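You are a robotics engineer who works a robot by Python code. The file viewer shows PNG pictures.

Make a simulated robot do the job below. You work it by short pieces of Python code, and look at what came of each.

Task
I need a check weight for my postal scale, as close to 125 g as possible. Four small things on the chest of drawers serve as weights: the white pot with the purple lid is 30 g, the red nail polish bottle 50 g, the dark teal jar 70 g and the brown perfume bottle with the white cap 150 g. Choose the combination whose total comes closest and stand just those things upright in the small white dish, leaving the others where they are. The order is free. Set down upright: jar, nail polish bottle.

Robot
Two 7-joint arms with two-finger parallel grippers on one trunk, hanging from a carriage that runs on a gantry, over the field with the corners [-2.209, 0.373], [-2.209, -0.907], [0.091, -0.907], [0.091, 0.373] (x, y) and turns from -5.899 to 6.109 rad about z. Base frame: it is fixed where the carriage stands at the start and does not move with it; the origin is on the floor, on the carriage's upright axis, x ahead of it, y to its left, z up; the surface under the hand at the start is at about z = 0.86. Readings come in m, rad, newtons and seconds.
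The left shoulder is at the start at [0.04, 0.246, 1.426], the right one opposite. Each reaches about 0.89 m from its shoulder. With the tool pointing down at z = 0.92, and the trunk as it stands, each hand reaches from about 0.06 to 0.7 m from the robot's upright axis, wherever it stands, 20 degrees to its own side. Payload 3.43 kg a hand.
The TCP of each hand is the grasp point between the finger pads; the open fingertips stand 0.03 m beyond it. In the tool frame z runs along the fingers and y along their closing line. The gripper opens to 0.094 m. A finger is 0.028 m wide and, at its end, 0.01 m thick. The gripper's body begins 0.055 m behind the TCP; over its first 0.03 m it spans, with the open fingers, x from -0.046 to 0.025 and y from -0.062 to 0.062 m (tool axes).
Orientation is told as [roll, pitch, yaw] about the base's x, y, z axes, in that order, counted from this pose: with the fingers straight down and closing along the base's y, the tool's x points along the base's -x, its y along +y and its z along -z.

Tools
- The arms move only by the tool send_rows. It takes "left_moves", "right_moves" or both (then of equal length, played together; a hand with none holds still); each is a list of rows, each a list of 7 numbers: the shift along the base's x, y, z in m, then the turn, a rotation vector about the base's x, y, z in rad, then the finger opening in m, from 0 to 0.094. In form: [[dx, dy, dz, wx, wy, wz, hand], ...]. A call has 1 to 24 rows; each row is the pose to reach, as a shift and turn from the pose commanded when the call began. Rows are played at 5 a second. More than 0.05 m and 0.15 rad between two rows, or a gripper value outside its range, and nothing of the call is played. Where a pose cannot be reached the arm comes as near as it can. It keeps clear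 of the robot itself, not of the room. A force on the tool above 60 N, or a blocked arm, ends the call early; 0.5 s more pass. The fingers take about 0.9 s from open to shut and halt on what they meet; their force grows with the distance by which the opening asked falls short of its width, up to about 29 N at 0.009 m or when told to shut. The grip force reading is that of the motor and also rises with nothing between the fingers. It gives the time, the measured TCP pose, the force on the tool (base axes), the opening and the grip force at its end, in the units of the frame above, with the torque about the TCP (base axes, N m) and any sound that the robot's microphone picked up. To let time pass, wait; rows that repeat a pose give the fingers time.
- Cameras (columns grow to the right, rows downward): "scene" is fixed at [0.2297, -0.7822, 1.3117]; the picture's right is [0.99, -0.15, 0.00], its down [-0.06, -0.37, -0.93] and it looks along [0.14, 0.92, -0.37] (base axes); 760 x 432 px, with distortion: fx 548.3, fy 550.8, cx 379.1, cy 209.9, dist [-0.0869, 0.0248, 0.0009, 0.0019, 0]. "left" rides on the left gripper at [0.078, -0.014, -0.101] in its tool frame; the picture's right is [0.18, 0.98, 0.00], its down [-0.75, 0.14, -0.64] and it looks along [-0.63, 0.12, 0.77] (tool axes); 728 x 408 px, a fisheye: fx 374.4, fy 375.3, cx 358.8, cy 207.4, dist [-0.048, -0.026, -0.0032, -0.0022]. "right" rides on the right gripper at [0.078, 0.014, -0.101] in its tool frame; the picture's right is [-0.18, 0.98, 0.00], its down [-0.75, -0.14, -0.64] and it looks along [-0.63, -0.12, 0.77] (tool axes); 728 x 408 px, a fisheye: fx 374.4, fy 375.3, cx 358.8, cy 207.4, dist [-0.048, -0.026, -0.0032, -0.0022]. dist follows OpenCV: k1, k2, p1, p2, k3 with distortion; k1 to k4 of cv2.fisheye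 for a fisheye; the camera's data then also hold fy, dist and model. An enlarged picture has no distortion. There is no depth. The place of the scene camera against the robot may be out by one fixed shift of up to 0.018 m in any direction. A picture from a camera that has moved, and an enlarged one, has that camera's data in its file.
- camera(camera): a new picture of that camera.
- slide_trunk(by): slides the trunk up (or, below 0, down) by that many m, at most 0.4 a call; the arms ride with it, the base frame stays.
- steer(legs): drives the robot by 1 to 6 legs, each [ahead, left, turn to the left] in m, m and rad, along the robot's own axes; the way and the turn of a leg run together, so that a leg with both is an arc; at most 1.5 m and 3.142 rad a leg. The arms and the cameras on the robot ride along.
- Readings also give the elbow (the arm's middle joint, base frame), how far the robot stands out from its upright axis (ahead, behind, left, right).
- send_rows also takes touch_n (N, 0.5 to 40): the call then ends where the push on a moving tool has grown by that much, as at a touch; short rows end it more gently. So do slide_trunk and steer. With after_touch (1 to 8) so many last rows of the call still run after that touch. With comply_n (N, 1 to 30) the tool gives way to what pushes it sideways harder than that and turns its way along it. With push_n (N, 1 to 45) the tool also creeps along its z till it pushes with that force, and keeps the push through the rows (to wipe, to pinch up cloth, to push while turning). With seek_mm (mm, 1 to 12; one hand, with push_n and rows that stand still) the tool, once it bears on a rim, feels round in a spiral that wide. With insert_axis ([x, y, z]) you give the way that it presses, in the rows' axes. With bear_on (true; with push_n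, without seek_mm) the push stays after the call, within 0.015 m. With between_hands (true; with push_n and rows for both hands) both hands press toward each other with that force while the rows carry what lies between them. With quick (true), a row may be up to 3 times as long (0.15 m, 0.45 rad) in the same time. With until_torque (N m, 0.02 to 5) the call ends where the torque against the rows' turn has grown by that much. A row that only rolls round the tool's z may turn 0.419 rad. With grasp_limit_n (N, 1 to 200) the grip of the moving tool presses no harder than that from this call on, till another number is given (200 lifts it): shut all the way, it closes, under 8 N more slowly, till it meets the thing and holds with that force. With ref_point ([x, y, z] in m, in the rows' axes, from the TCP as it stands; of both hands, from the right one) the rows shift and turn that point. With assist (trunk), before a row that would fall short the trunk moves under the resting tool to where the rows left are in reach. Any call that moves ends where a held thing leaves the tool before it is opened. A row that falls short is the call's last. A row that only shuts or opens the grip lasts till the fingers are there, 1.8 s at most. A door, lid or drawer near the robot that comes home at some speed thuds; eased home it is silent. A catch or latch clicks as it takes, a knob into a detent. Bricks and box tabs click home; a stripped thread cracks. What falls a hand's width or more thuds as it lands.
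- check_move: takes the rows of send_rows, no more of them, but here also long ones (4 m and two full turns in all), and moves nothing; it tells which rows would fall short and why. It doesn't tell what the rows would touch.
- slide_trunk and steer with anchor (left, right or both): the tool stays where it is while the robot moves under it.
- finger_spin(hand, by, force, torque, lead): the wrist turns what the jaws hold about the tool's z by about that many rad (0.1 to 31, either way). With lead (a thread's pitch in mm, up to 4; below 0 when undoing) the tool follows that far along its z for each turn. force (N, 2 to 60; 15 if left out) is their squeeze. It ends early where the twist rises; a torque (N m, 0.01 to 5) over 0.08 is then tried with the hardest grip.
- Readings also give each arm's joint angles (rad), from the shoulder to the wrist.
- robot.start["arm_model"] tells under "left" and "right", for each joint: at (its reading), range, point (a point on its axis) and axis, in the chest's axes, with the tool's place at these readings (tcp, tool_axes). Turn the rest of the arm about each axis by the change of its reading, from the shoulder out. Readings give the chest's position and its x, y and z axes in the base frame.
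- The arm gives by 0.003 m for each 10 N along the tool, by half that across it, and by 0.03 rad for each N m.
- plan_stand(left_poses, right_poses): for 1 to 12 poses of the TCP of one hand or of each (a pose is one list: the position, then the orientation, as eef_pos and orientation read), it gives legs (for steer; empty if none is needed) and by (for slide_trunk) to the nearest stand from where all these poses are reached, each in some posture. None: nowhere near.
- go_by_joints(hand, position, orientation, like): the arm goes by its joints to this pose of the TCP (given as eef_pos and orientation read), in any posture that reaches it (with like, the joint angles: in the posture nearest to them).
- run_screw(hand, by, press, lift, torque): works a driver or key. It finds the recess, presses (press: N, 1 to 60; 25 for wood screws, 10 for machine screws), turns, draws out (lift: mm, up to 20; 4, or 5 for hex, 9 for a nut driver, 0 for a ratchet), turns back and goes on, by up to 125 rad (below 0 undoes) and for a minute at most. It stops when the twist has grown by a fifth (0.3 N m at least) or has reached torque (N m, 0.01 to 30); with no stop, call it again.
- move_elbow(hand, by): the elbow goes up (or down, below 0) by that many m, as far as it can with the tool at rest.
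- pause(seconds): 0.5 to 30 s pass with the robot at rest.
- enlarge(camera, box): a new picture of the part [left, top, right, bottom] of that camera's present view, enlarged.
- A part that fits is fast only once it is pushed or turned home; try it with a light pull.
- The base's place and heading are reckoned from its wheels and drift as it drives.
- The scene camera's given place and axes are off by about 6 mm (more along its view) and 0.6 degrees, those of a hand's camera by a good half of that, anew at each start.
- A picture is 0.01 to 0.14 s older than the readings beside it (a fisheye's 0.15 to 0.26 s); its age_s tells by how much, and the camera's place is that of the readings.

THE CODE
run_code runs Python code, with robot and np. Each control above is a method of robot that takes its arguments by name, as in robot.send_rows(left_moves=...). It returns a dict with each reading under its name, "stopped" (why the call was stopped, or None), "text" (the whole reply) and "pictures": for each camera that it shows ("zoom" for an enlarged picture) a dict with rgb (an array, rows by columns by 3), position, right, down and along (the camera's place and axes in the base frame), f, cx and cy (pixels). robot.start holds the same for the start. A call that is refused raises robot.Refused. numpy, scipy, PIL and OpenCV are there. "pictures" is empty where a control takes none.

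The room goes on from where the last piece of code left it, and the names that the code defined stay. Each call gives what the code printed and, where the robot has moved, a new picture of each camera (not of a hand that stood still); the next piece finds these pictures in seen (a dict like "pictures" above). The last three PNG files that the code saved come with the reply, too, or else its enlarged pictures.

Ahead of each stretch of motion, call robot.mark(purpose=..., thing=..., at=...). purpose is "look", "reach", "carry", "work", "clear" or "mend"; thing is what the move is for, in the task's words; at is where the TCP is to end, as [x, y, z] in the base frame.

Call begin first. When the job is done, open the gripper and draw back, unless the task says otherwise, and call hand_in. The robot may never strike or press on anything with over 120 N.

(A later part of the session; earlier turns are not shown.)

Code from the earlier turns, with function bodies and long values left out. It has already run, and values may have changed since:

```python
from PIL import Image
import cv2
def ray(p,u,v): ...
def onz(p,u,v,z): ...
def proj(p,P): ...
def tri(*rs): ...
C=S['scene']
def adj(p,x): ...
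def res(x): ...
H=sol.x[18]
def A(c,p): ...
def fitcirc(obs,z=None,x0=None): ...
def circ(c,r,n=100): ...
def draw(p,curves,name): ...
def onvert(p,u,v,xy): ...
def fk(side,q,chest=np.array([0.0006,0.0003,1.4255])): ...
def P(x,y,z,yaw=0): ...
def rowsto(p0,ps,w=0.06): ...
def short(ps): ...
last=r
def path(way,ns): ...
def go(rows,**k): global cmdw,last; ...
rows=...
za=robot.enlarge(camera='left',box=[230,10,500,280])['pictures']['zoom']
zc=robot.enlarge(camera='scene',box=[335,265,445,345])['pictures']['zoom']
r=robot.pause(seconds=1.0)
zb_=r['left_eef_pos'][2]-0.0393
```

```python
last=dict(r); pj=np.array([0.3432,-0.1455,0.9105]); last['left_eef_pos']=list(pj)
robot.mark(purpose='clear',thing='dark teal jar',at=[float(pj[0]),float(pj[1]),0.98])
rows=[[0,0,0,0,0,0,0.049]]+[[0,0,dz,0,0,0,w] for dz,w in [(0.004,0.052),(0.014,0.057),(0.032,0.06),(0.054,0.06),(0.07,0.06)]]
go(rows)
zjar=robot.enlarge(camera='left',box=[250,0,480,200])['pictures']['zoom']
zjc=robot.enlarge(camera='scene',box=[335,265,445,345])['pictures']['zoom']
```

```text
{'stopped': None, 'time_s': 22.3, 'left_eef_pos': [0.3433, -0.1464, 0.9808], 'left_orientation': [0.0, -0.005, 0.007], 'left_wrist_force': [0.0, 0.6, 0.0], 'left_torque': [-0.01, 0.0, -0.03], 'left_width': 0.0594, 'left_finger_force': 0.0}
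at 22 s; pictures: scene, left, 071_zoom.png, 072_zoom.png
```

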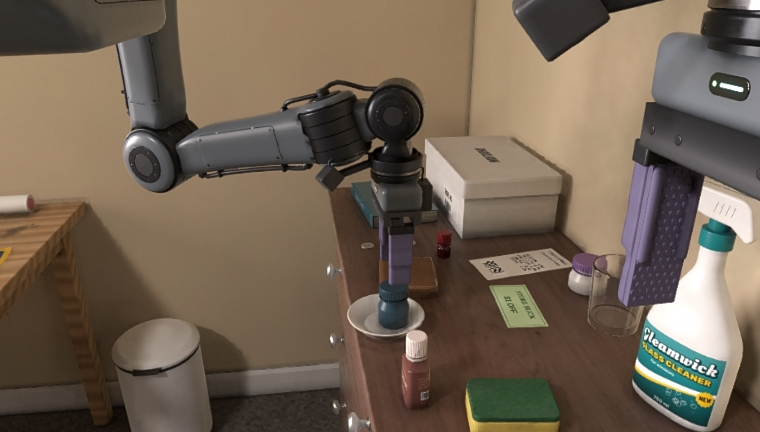

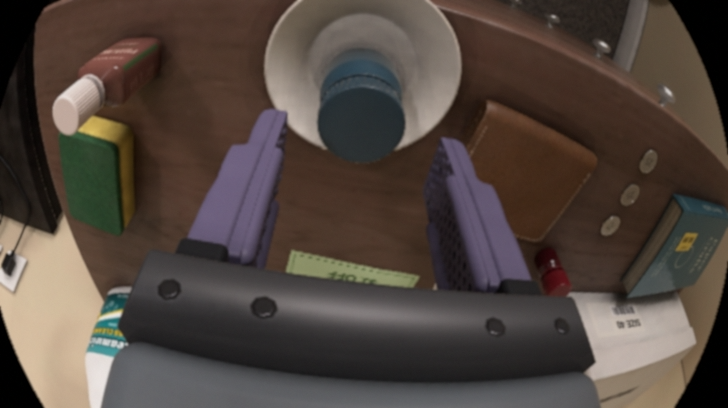

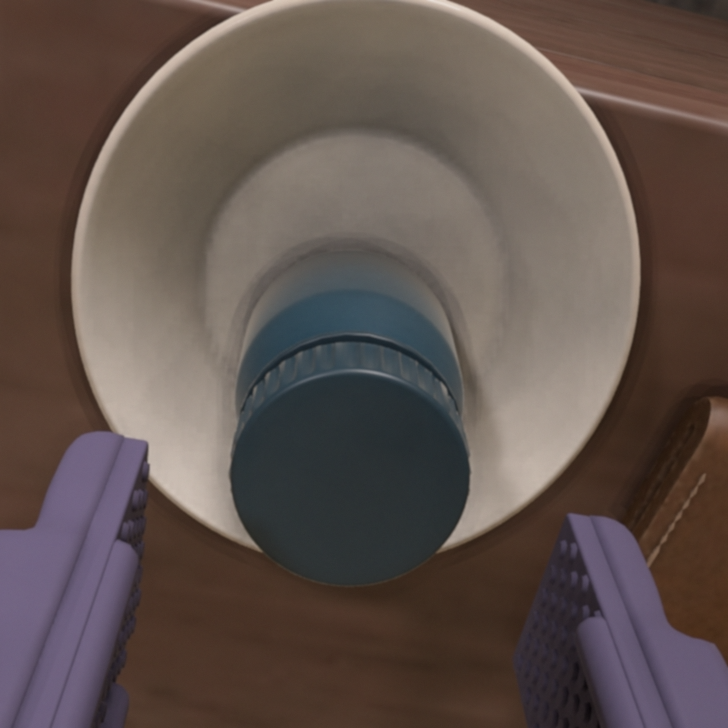

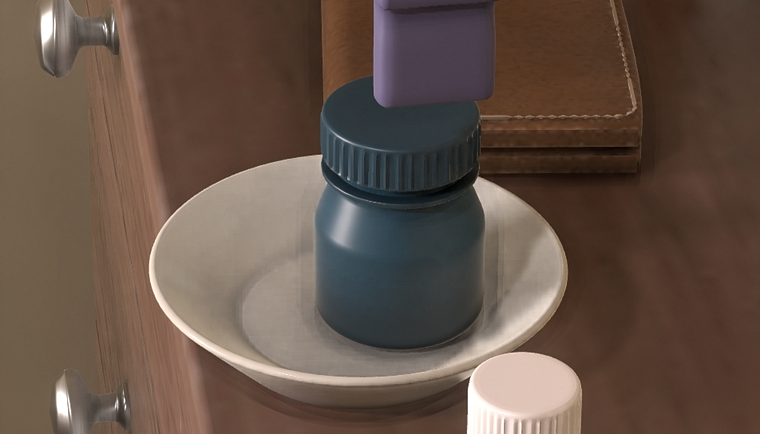

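```python
ZF=0.8688
print('C top',fitcirc([(A('C',zjc),[(321,115),(480,118),(400,155),(345,88),(345,142),(455,144)])],z=ZF+0.0578))
print('C base',fitcirc([(A('C',zjc),[(316,302),(328,325),(358,343),(400,349),(442,343),(470,326),(483,303)])],z=ZF+0.002))
print('L top',fitcirc([(A('L',zjar),[(231,475),(470,475),(352,371),(350,587),(266,400),(436,400),(266,553),(436,553)])],z=ZF+0.0578))
print('L base',fitcirc([(A('L',zjar),[(350,250),(290,271),(410,270),(262,300),(438,298)])],z=ZF+0.003))
print('L floor',fitcirc([(A('L',zjar),[(204,280),(505,275),(355,130),(245,177),(465,175),(222,355),(492,345)])],z=ZF))
print('L rim',fitcirc([(A('L',zjar),[(71,278),(640,272),(150,80),(560,73),(105,420),(590,440),(500,524),(200,521)])],z=0.8846))
Pa=np.array([0.4738,0.0590]); yaw=0.6
ex=np.array([np.cos(yaw),np.sin(yaw)])
G=Pa-0.0015*ex
rows=path([(0.40,-0.055,0.985,0.35,0.056),(G[0]-0.004,G[1]-0.007,0.972,0.6,0.052),(*G,0.955,0.6,0.05)],[4,9,11])
ck=robot.check_move(left_moves=rows)['text'];print(ck)
if 'short' not in ck:
    robot.mark(purpose='reach',thing='red nail polish bottle',at=[*map(float,G),0.909])
    go(rows)
    za=robot.enlarge(camera='left',box=[280,20,450,190])['pictures']['zoom']
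    zc=robot.enlarge(camera='scene',box=[400,190,490,270])['pictures']['zoom']
```

```text
C top (array([ 0.3451, -0.1455,  0.02  ]), np.float64(0.0003477442606274403))
C base (array([ 0.3453, -0.1455,  0.0218]), np.float64(0.0003861881167631989))
L top (array([ 0.3473, -0.1462,  0.0206]), np.float64(0.0002775630882995289))
L base (array([ 0.3463, -0.1462,  0.0221]), np.float64(0.00014200555624465858))
L floor (array([ 0.3345, -0.1476,  0.0313]), np.float64(0.0003377314923815426))
L rim (array([ 0.3354, -0.1476,  0.0552]), np.float64(0.0003773726866295943))
every row is in reach
{'stopped': None, 'time_s': 25.1, 'left_eef_pos': [0.4727, 0.0595, 0.9556], 'left_orientation': [0.001, -0.002, 0.596], 'left_wrist_force': [0.5, 0.3, -0.2], 'left_torque': [0.04, -0.01, -0.01], 'left_width': 0.0557, 'left_finger_force': 0.1}
at 25 s; pictures: scene, left, 076_zoom.png, 077_zoom.png
```

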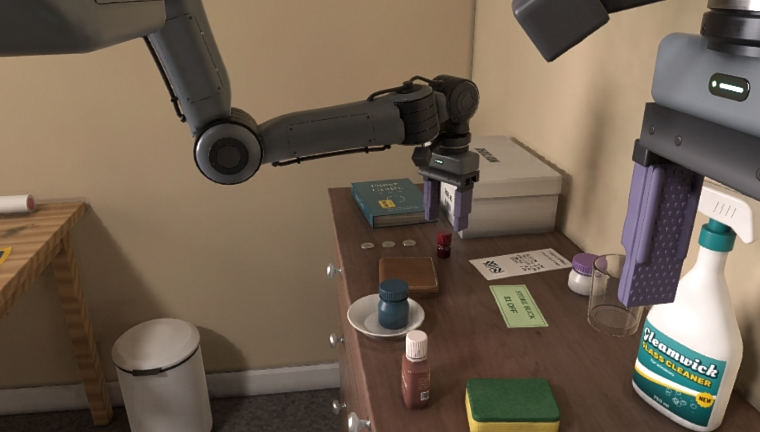

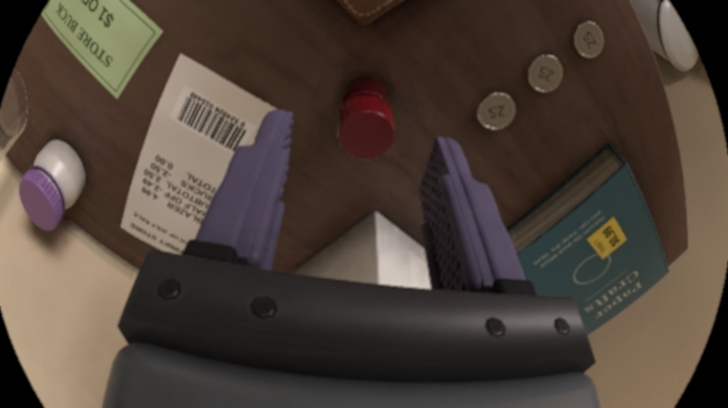

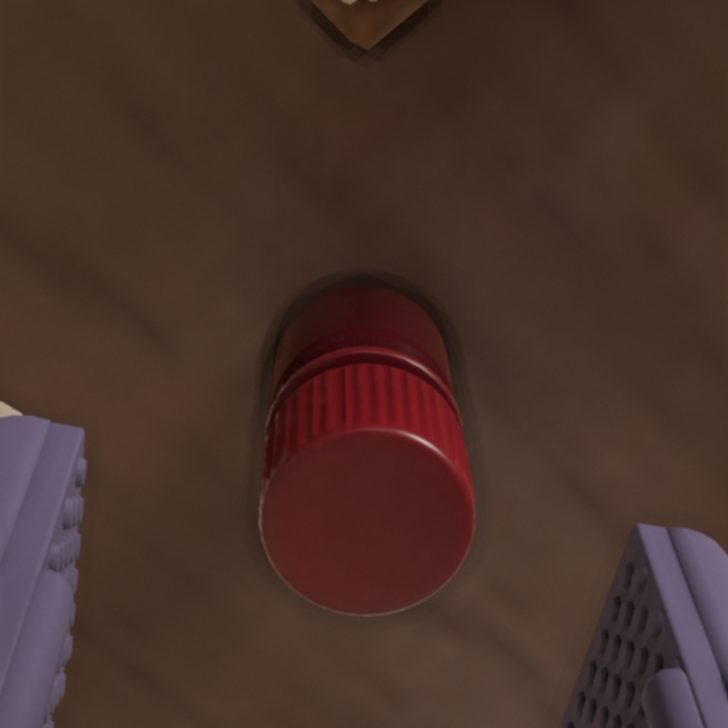

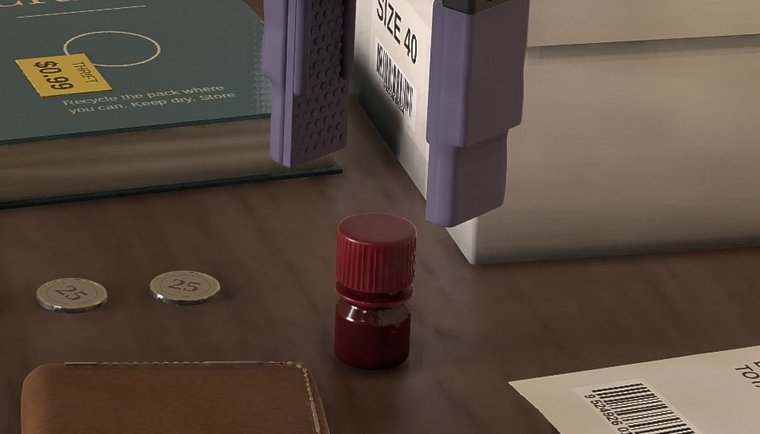

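```python
tp=[(260,520),(475,520),(368,429),(366,616),(291,456),(443,456),(291,589),(443,589)]
cp,_=fitcirc([(A('L',za),tp)],z=0.9082);print(cp,fitcirc([(za,tp)],z=0.9082))
print('base',fitcirc([(A('L',za),[(365,286),(315,301),(415,303),(288,330),(440,333)])],z=H+0.002))
tcp=np.array(last['left_eef_pos']); 
# TCP as the zoom's own camera data has it
ax=np.stack([za['right'],za['down'],za['along']]);tl=np.array([[0.183,0.983,0],[-0.7536,0.1403,-0.642],[-0.6312,0.1175,0.7667]])
Rt=ax.T@tl; print(tcp, za['position']-Rt@np.array([0.078,-0.014,-0.101]))
print('scene fingertips',proj(A('C',zc),[tcp+[-np.sin(.596)*0.0278,np.cos(.596)*0.0278,-0.03],tcp+[np.sin(.596)*0.0378,-np.cos(.596)*0.0378,-0.03]]))
d=cp[:2]-tcp[:2]; print('along',d@ex,'across',d@np.array([-ex[1],ex[0]]))
```

```text
[0.4729 0.0614 0.0127] (array([0.4724, 0.0621, 0.0128]), np.float64(0.00016027885928066032))
base (array([0.4724, 0.061 , 0.0121]), np.float64(2.145651695139271e-05))
[0.4727 0.0595 0.9556] [0.4729 0.0567 0.9552]
scene fingertips [[314.7571 157.0861]
 [470.6318 216.608 ]]
along 0.0012053687949733008 across 0.0014227593623990435
at 25 s; pictures: none, as the robot has not moved
```

```python
def toolcam(z):
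    q=dict(z); q['position']=np.array([-0.078,-0.014,0.101]) # hand-aligned frame: x ahead, y left, z up, TCP at 0
    q['right']=np.array([-0.183,0.983,0]);q['down']=np.array([0.7536,0.1403,0.642]);q['along']=np.array([0.6312,0.1175,-0.7667]); return q
q=toolcam(za)
a=onz(q,85,428,-0.03);b=onz(q,638,524,-0.03);print(a,b,(a+b)/2,np.linalg.norm(a-b),last['left_width'])
print(fitcirc([(q,tp)],z=0.9082-0.9554))
```

```text
[-0.0126 -0.0277 -0.03  ] [-0.0124  0.0307 -0.03  ] [-0.0125  0.0015 -0.03  ] 0.058341021088401265 0.0557
(array([0.0025, 0.0047, 0.0128]), np.float64(0.00017225833951108223))
at 25 s; pictures: none, as the robot has not moved
```

```python
ey=np.array([-ex[1],ex[0]]); s=-0.0005*ex+0.003*ey
rows=[[*(s*k),dz,0,0,0,w] for k,dz,w in [(0.5,-0.008,0.046),(1,-0.022,0.046),(1,-0.036,0.046),(1,-0.044,0.046),(1,-0.0465,0.046)]]
rows+=[[*s,-0.0465,0,0,0,0.0]]*2
go([[float(x) for x in q] for q in rows])
za=robot.enlarge(camera='left',box=[280,60,450,230])['pictures']['zoom']
zc=robot.enlarge(camera='scene',box=[400,190,490,270])['pictures']['zoom']
```

```text
{'stopped': None, 'time_s': 27.3, 'left_eef_pos': [0.4722, 0.0609, 0.9095], 'left_orientation': [0.001, -0.001, 0.596], 'left_wrist_force': [0.2, -0.9, -0.1], 'left_torque': [-0.02, 0.01, 0.03], 'left_width': 0.0247, 'left_finger_force': 29.1}
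at 27 s; pictures: scene, left, 080_zoom.png, 081_zoom.png
```

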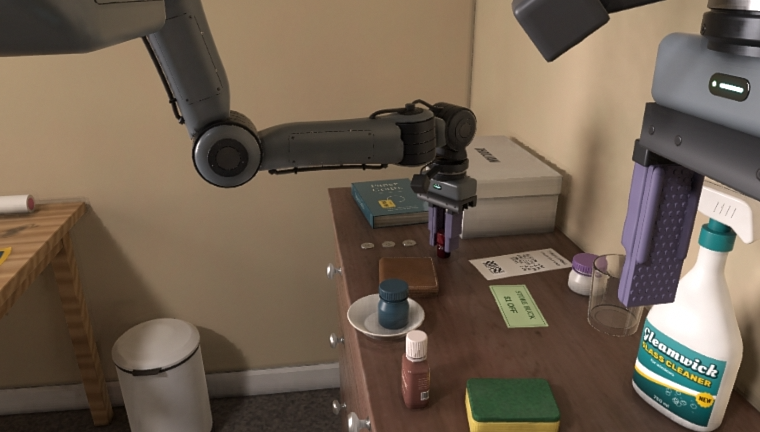

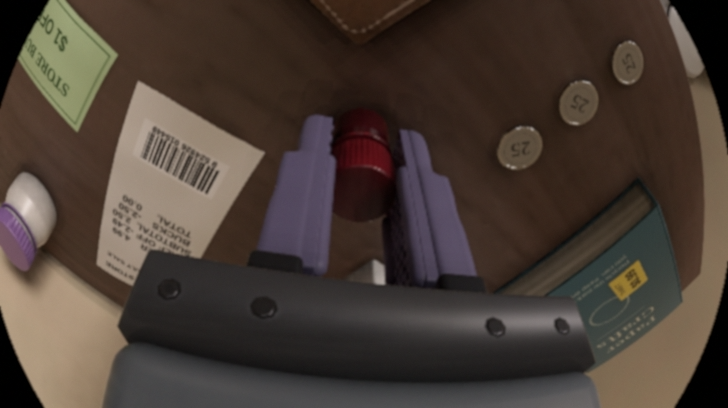

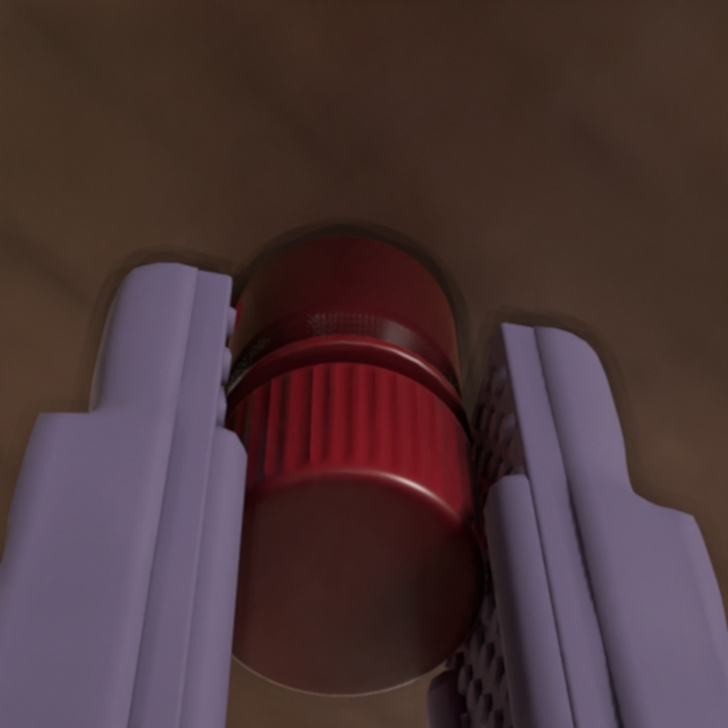

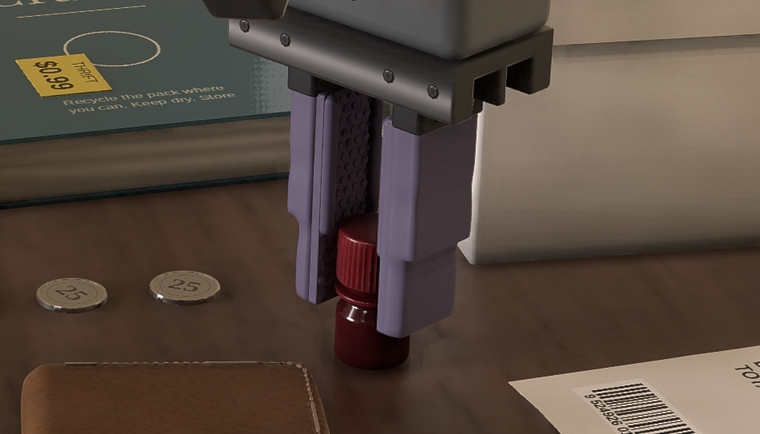

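```python
cmdw=0.0
p0=np.array(last['left_eef_pos'])
T=np.array([0.3035,-0.1485])
rows=path([(p0[0]-0.001,p0[1]-0.001,0.925,0.596,0),(p0[0]-0.012,p0[1]-0.012,0.958,0.59,0),(0.365,-0.055,0.982,0.33,0),(T[0]+0.001,T[1]+0.012,0.966,0.09,0),(*T,0.932,0.08,0)],[2,4,8,12,16])
ck=robot.check_move(left_moves=rows)['text'];print(ck)
if 'short' not in ck:
    robot.mark(purpose='carry',thing='red nail polish bottle',at=[0.3075,-0.1485,0.919])
    go(rows)
    za=robot.enlarge(camera='left',box=[240,30,490,280])['pictures']['zoom']
    zc=robot.enlarge(camera='scene',box=[335,265,445,345])['pictures']['zoom']
```

```text
every row is in reach
{'stopped': None, 'time_s': 31.0, 'left_eef_pos': [0.3039, -0.1485, 0.9302], 'left_orientation': [0.0, -0.005, 0.082], 'left_wrist_force': [0.0, 1.1, -0.8], 'left_torque': [0.01, 0.0, -0.01], 'left_width': 0.0247, 'left_finger_force': 29.2}
at 31 s; pictures: scene, left, 085_zoom.png, 086_zoom.png
```

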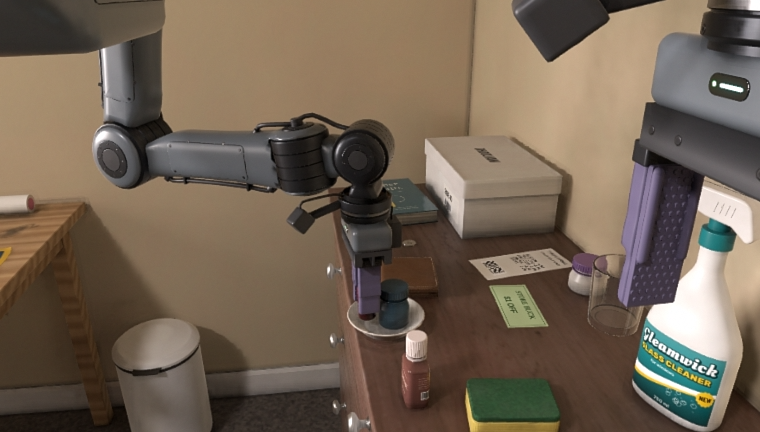

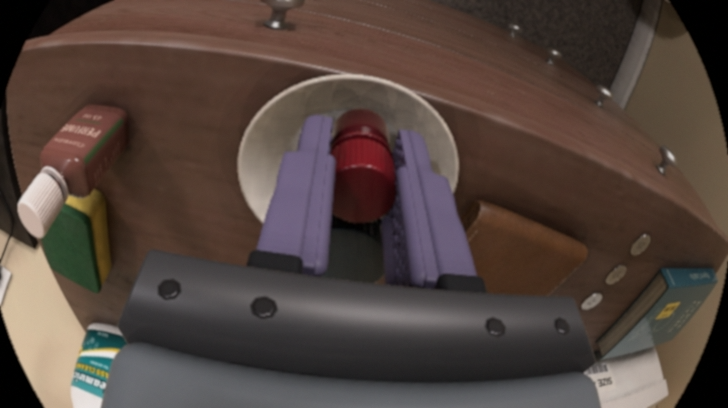

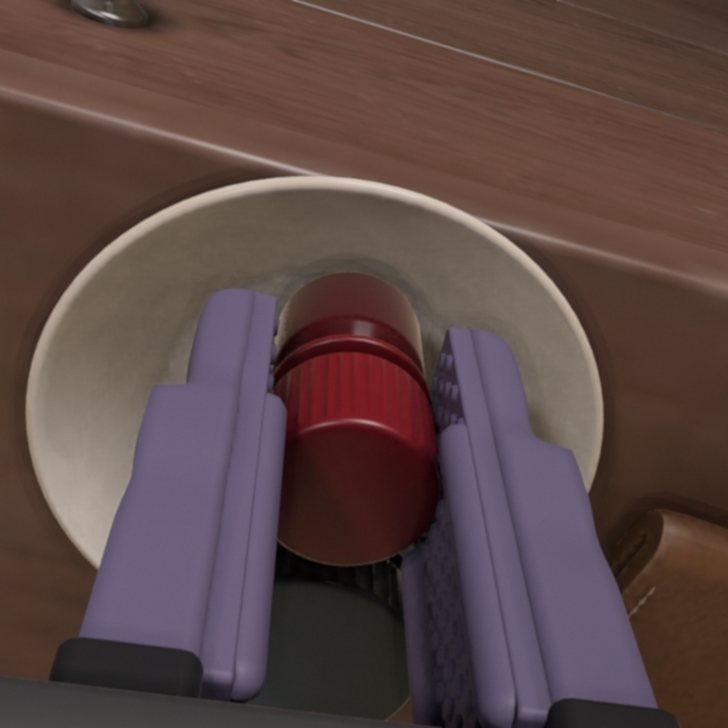

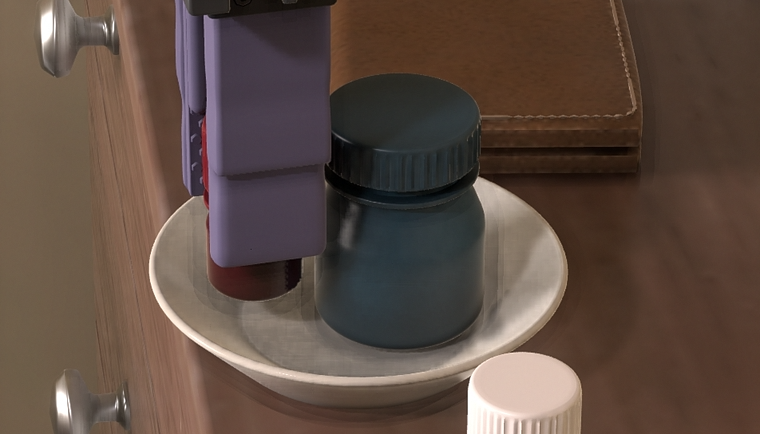

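```python
q=toolcam(za); zt=0.931
print('rim in hand frame',fitcirc([(q,[(26,410),(604,415),(330,177),(100,250),(540,275),(200,195),(450,205),(60,525),(592,480)])],z=0.8846-zt))
print('polish cap',fitcirc([(q,[(355,420),(350,566),(439,490),(300,437),(410,437),(300,552),(410,547)])],z=-0.0012))
print('jar cap arc',onz(q,310,579,0.9266-zt),onz(q,365,590,0.9266-zt),onz(q,400,615,0.9266-zt))
print('C polish base',[fitcirc([(A('C',zc),[(208,272),(216,288),(235,298),(255,301),(278,297),(296,287),(302,274)])],z=z)[0] for z in (0.884,0.886)])
zc2=robot.enlarge(camera='scene',box=[352,295,412,335])['pictures']['zoom']
```

```text
rim in hand frame (array([0.0283, 0.0001, 0.0547]), np.float64(0.00045148846297438094))
polish cap (array([0.001 , 0.0017, 0.0125]), np.float64(0.0003515099872555636))
jar cap arc [ 0.0202 -0.001  -0.0044] [ 0.0209  0.0078 -0.0044] [ 0.0253  0.0143 -0.0044]
C polish base [array([ 0.3072, -0.1476,  0.0121]), array([ 0.3068, -0.1507,  0.012 ])]
at 31 s; pictures: 088_zoom.png
```

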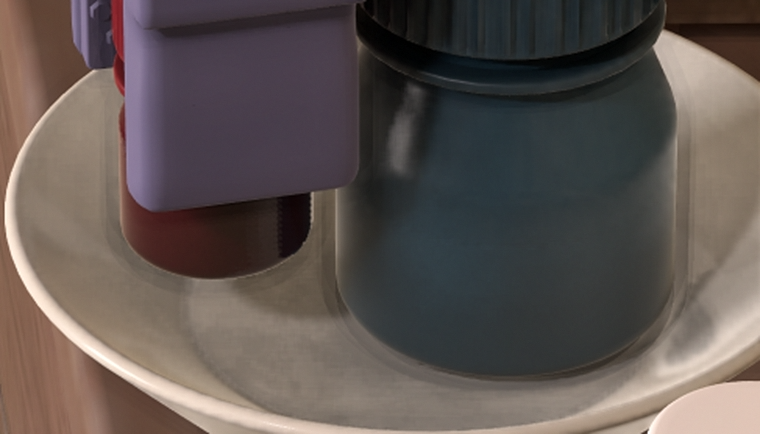

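```python
e1=np.array([np.cos(0.08),np.sin(0.08)]);e2=np.array([-e1[1],e1[0]])
s=0.0031*e1-0.002*e2
rows=[[*(s*0.6),-0.003,0,0,0,0],[*s,-0.006,0,0,0,0]]+[[*s,-z,0,0,0,0] for z in (0.0085,0.010,0.0115,0.013,0.0145,0.016,0.0175)]
go([[float(x) for x in q] for q in rows],touch_n=2.5)
zc2=robot.enlarge(camera='scene',box=[345,275,425,340])['pictures']['zoom']
za=robot.enlarge(camera='left',box=[240,30,490,280])['pictures']['zoom']
```

```text
{'stopped': "stopped in row 8 (left hand): the force on the tool changed by as much as was asked; the commanded pose now lies on the row's line, as far along as the tool got", 'time_s': 33.1, 'left_eef_pos': [0.3074, -0.1501, 0.9195], 'left_orientation': [0.0, -0.007, 0.082], 'left_wrist_force': [0.7, 0.5, -0.1], 'left_torque': [-0.01, -0.02, 0.0], 'left_width': 0.0247, 'left_finger_force': 29.0}
at 33 s; pictures: scene, left, 090_zoom.png, 091_zoom.png
```

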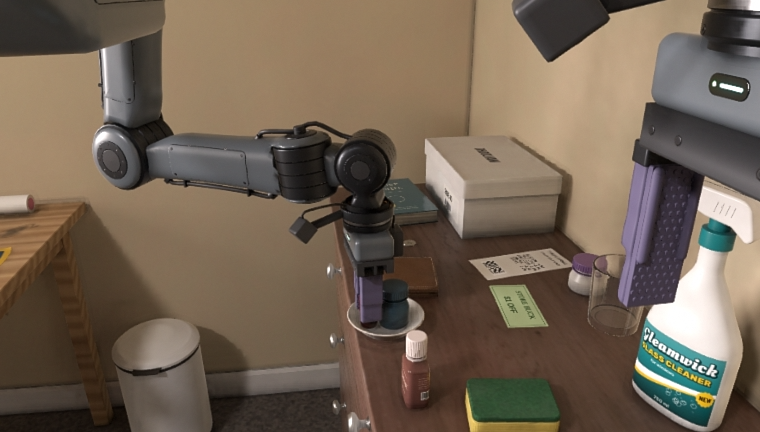

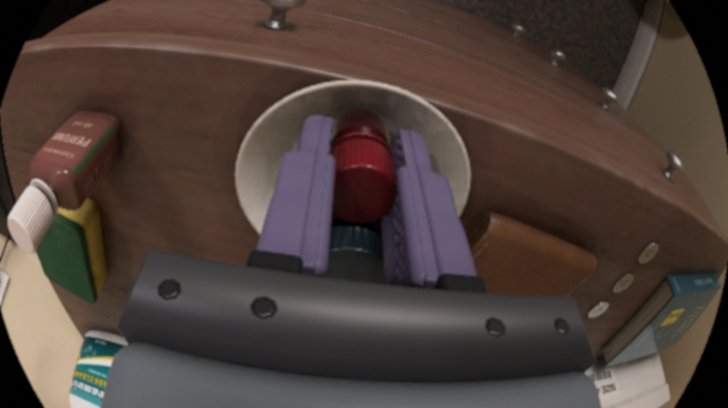

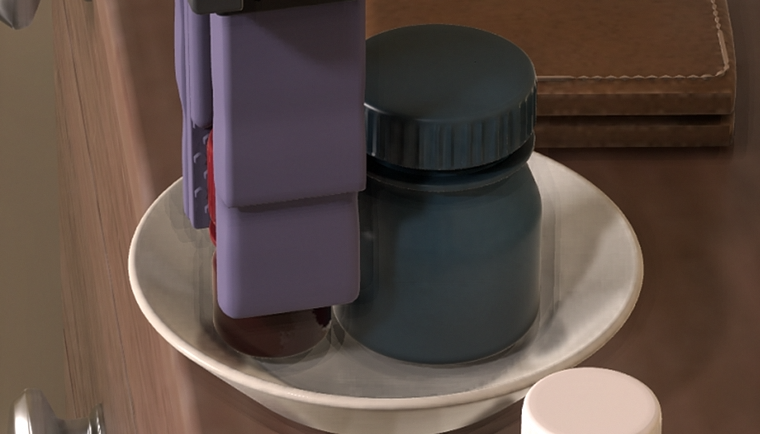

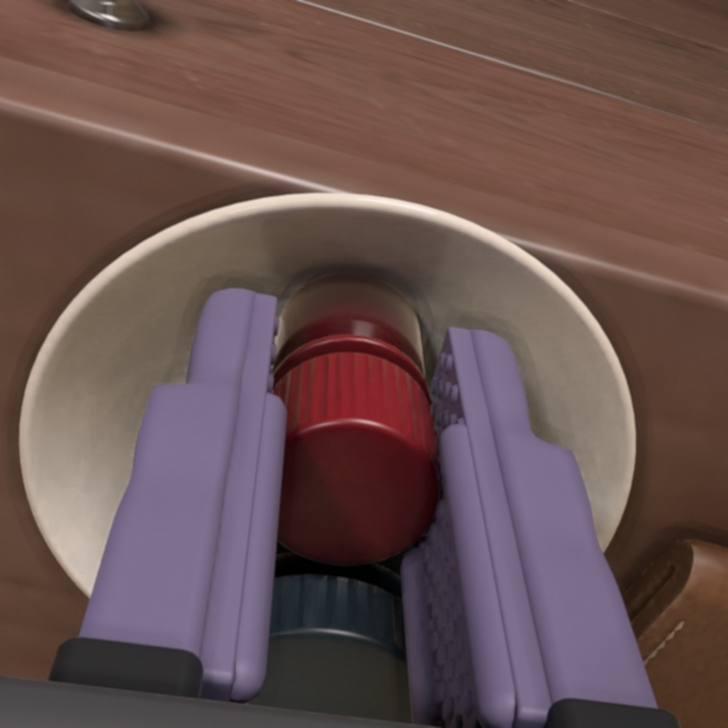

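```python
robot.mark(purpose='clear',thing='red nail polish bottle',at=[0.29,-0.12,1.0])
go([[0,0,0,0,0,0,0.034]])
zc2=robot.enlarge(camera='scene',box=[345,275,425,340])['pictures']['zoom']
za=robot.enlarge(camera='left',box=[240,30,490,280])['pictures']['zoom']
```

```text
{'stopped': None, 'time_s': 34.0, 'left_eef_pos': [0.3074, -0.15, 0.9194], 'left_orientation': [0.0, -0.007, 0.082], 'left_wrist_force': [0.3, 0.4, 0.1], 'left_torque': [-0.02, -0.01, 0.01], 'left_width': 0.0337, 'left_finger_force': 0.1}
at 34 s; pictures: scene, left, 094_zoom.png, 095_zoom.png
```

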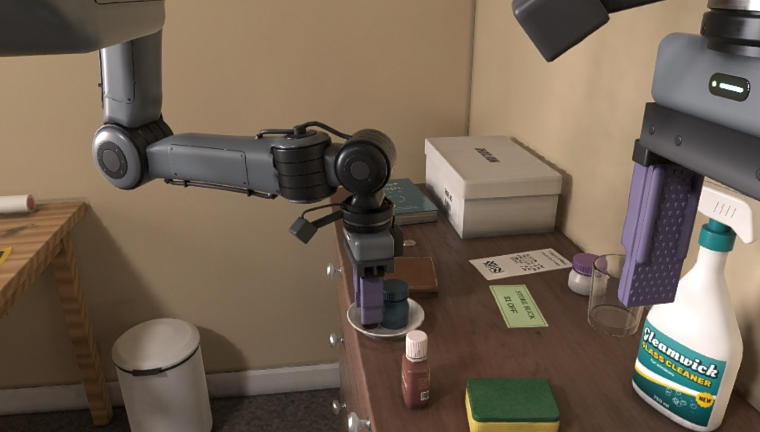

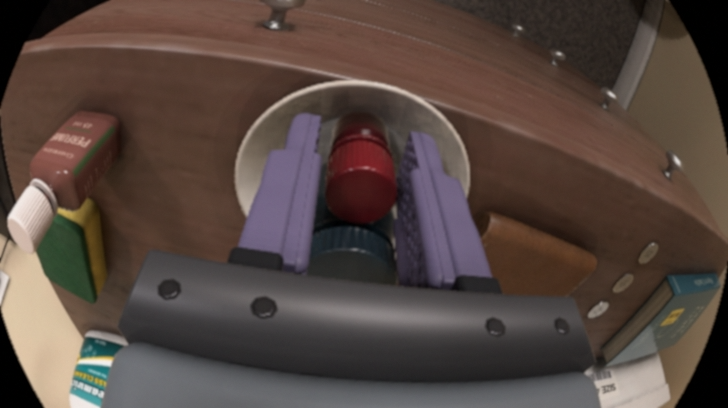

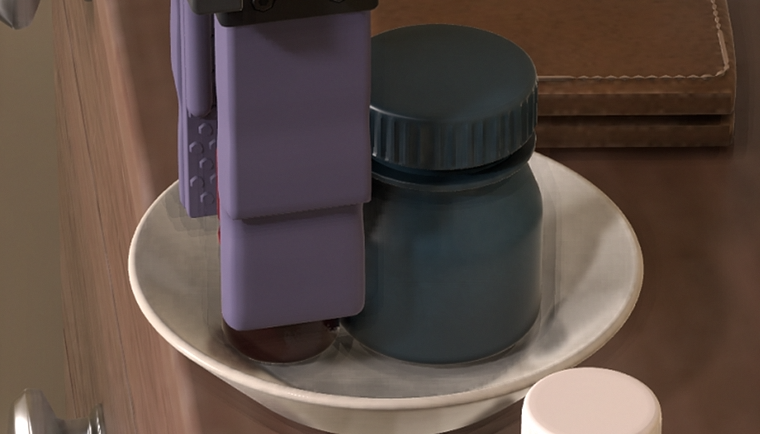

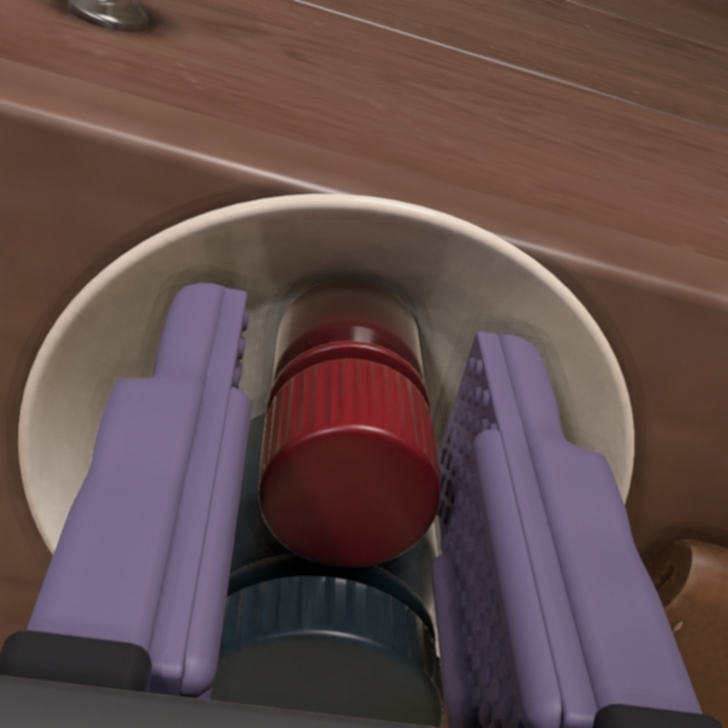

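```python
p0=np.array(last['left_eef_pos'])
done=False
for end in [(0.27,-0.09,1.01,0.3),(0.29,-0.09,1.01,0.3),(0.31,-0.08,1.01,0.3),(0.31,-0.10,1.0,0.2)]:
    rows=path([(p0[0],p0[1],0.945,0.082,0.052),(p0[0]-0.002,p0[1]+0.003,0.978,0.09,0.075),(*end,0.094)],[3,5,9])
    ck=robot.check_move(left_moves=rows)['text'];print(end,ck[:140])
    if 'short' not in ck:
        robot.mark(purpose='clear',thing='red nail polish bottle',at=list(end[:3]))
        go(rows);done=True;break
if done:
    zf=robot.enlarge(camera='scene',box=[345,275,425,340])['pictures']['zoom']
    zfl=robot.enlarge(camera='left',box=[150,30,400,280])['pictures']['zoom']
```

```text
(0.27, -0.09, 1.01, 0.3) every row is in reach
{'stopped': None, 'time_s': 36.3, 'left_eef_pos': [0.2669, -0.0891, 1.0096], 'left_orientation': [0.002, -0.005, 0.298], 'left_wrist_force': [-0.1, 0.7, 0.1], 'left_torque': [-0.01, 0.02, -0.02], 'left_width': 0.0927, 'left_finger_force': 0.0}
at 36 s; pictures: scene, left, 099_zoom.png, 100_zoom.png
```

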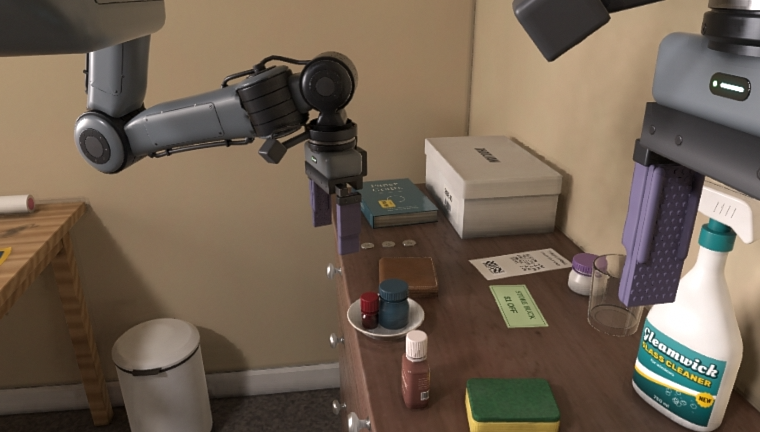

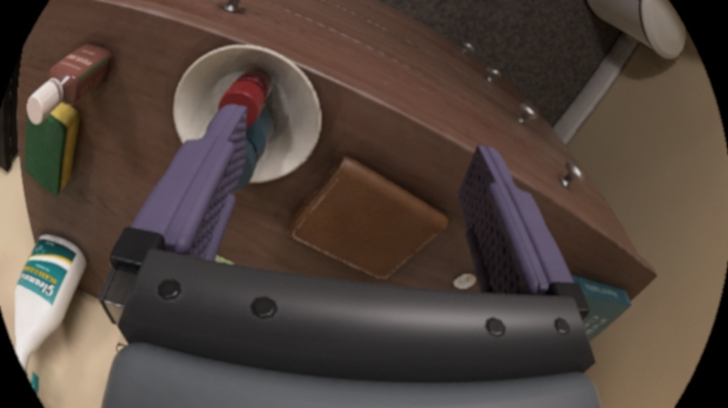

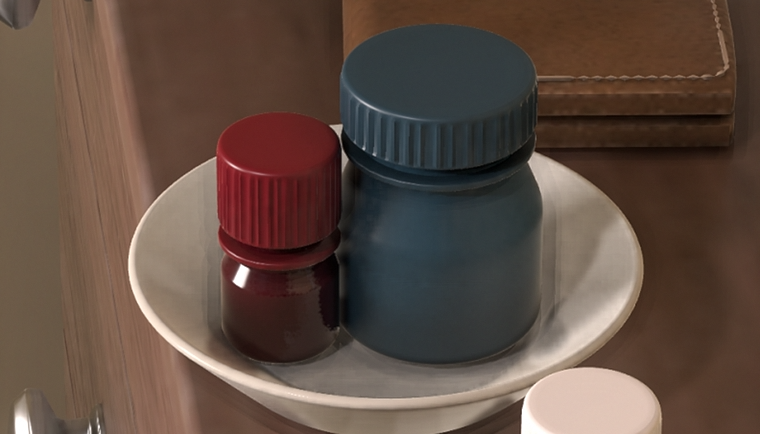

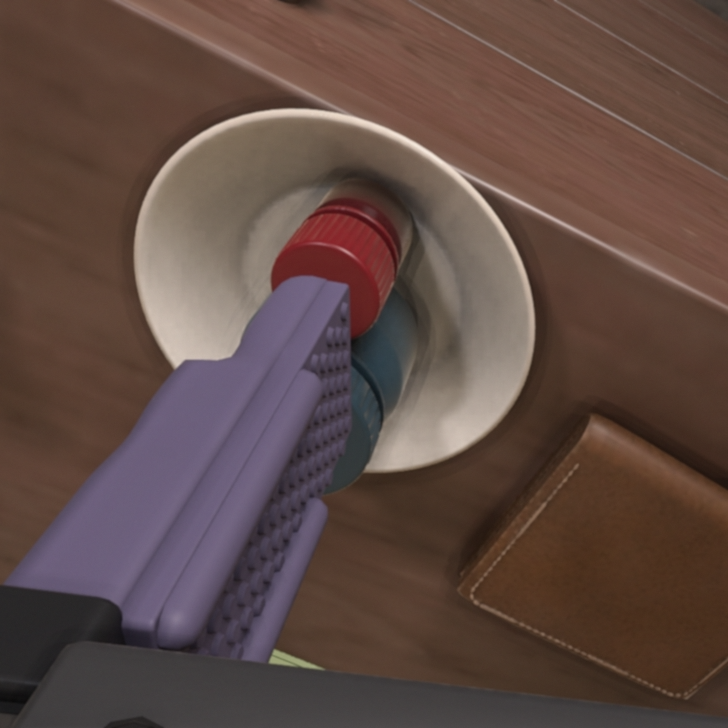

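```python
robot.pause(seconds=2.0)
zg2=robot.enlarge(camera='scene',box=[345,275,425,340])['pictures']['zoom']
now=robot.camera(camera='scene')['pictures']['scene']
print('change in dish view',np.abs(cv2.GaussianBlur(zg2['rgb'],(5,5),0).astype(int)-cv2.GaussianBlur(zf['rgb'],(5,5),0)).max())
t=fitcirc([(A('C',zg2),[(218,148),(340,146),(278,112),(279,181),(236,123),(322,122)])],z=0.8705+0.0458)[0]
b=fitcirc([(A('C',zg2),[(222,328),(235,350),(280,363),(322,351),(338,328)])],z=0.8705+0.001)[0]
print('polish tilt deg',np.degrees(np.hypot(*(t[:2]-b[:2]))/0.045))
Image.fromarray(np.vstack([C['rgb'][130:,320:],now['rgb'][130:,320:]])).resize((880,1208)).save('cmp.png')
Image.fromarray(zg2['rgb']).save('end.png')
```

```text
change in dish view 3
polish tilt deg 1.1519643536357995
at 38 s; pictures: scene, cmp.png, end.png
```

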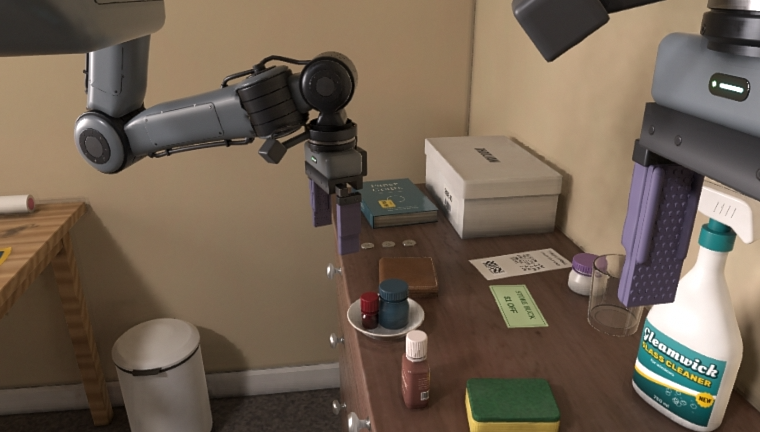

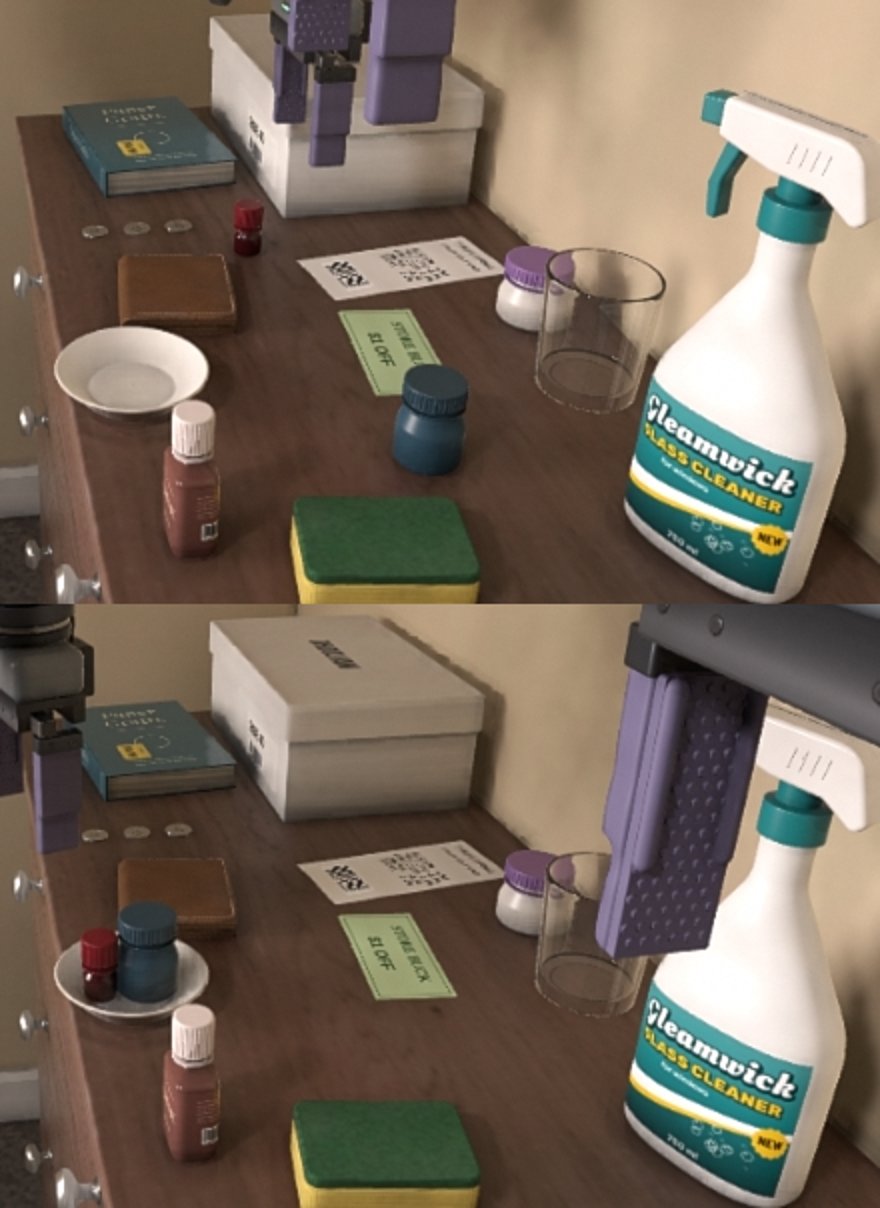

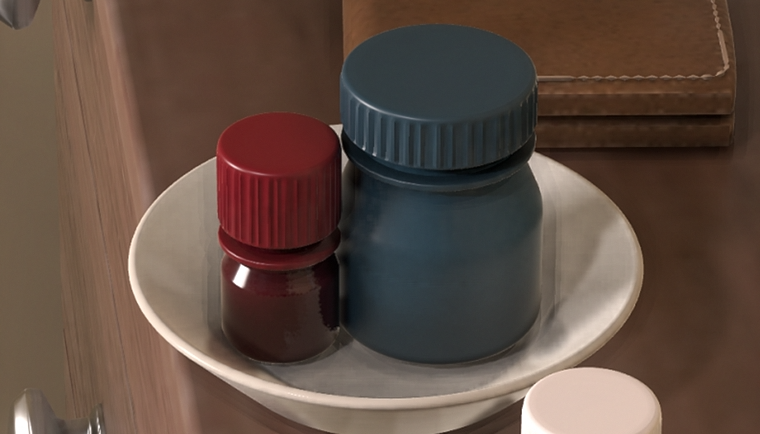

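Request:
hand_in()

```text
Handed in.
```

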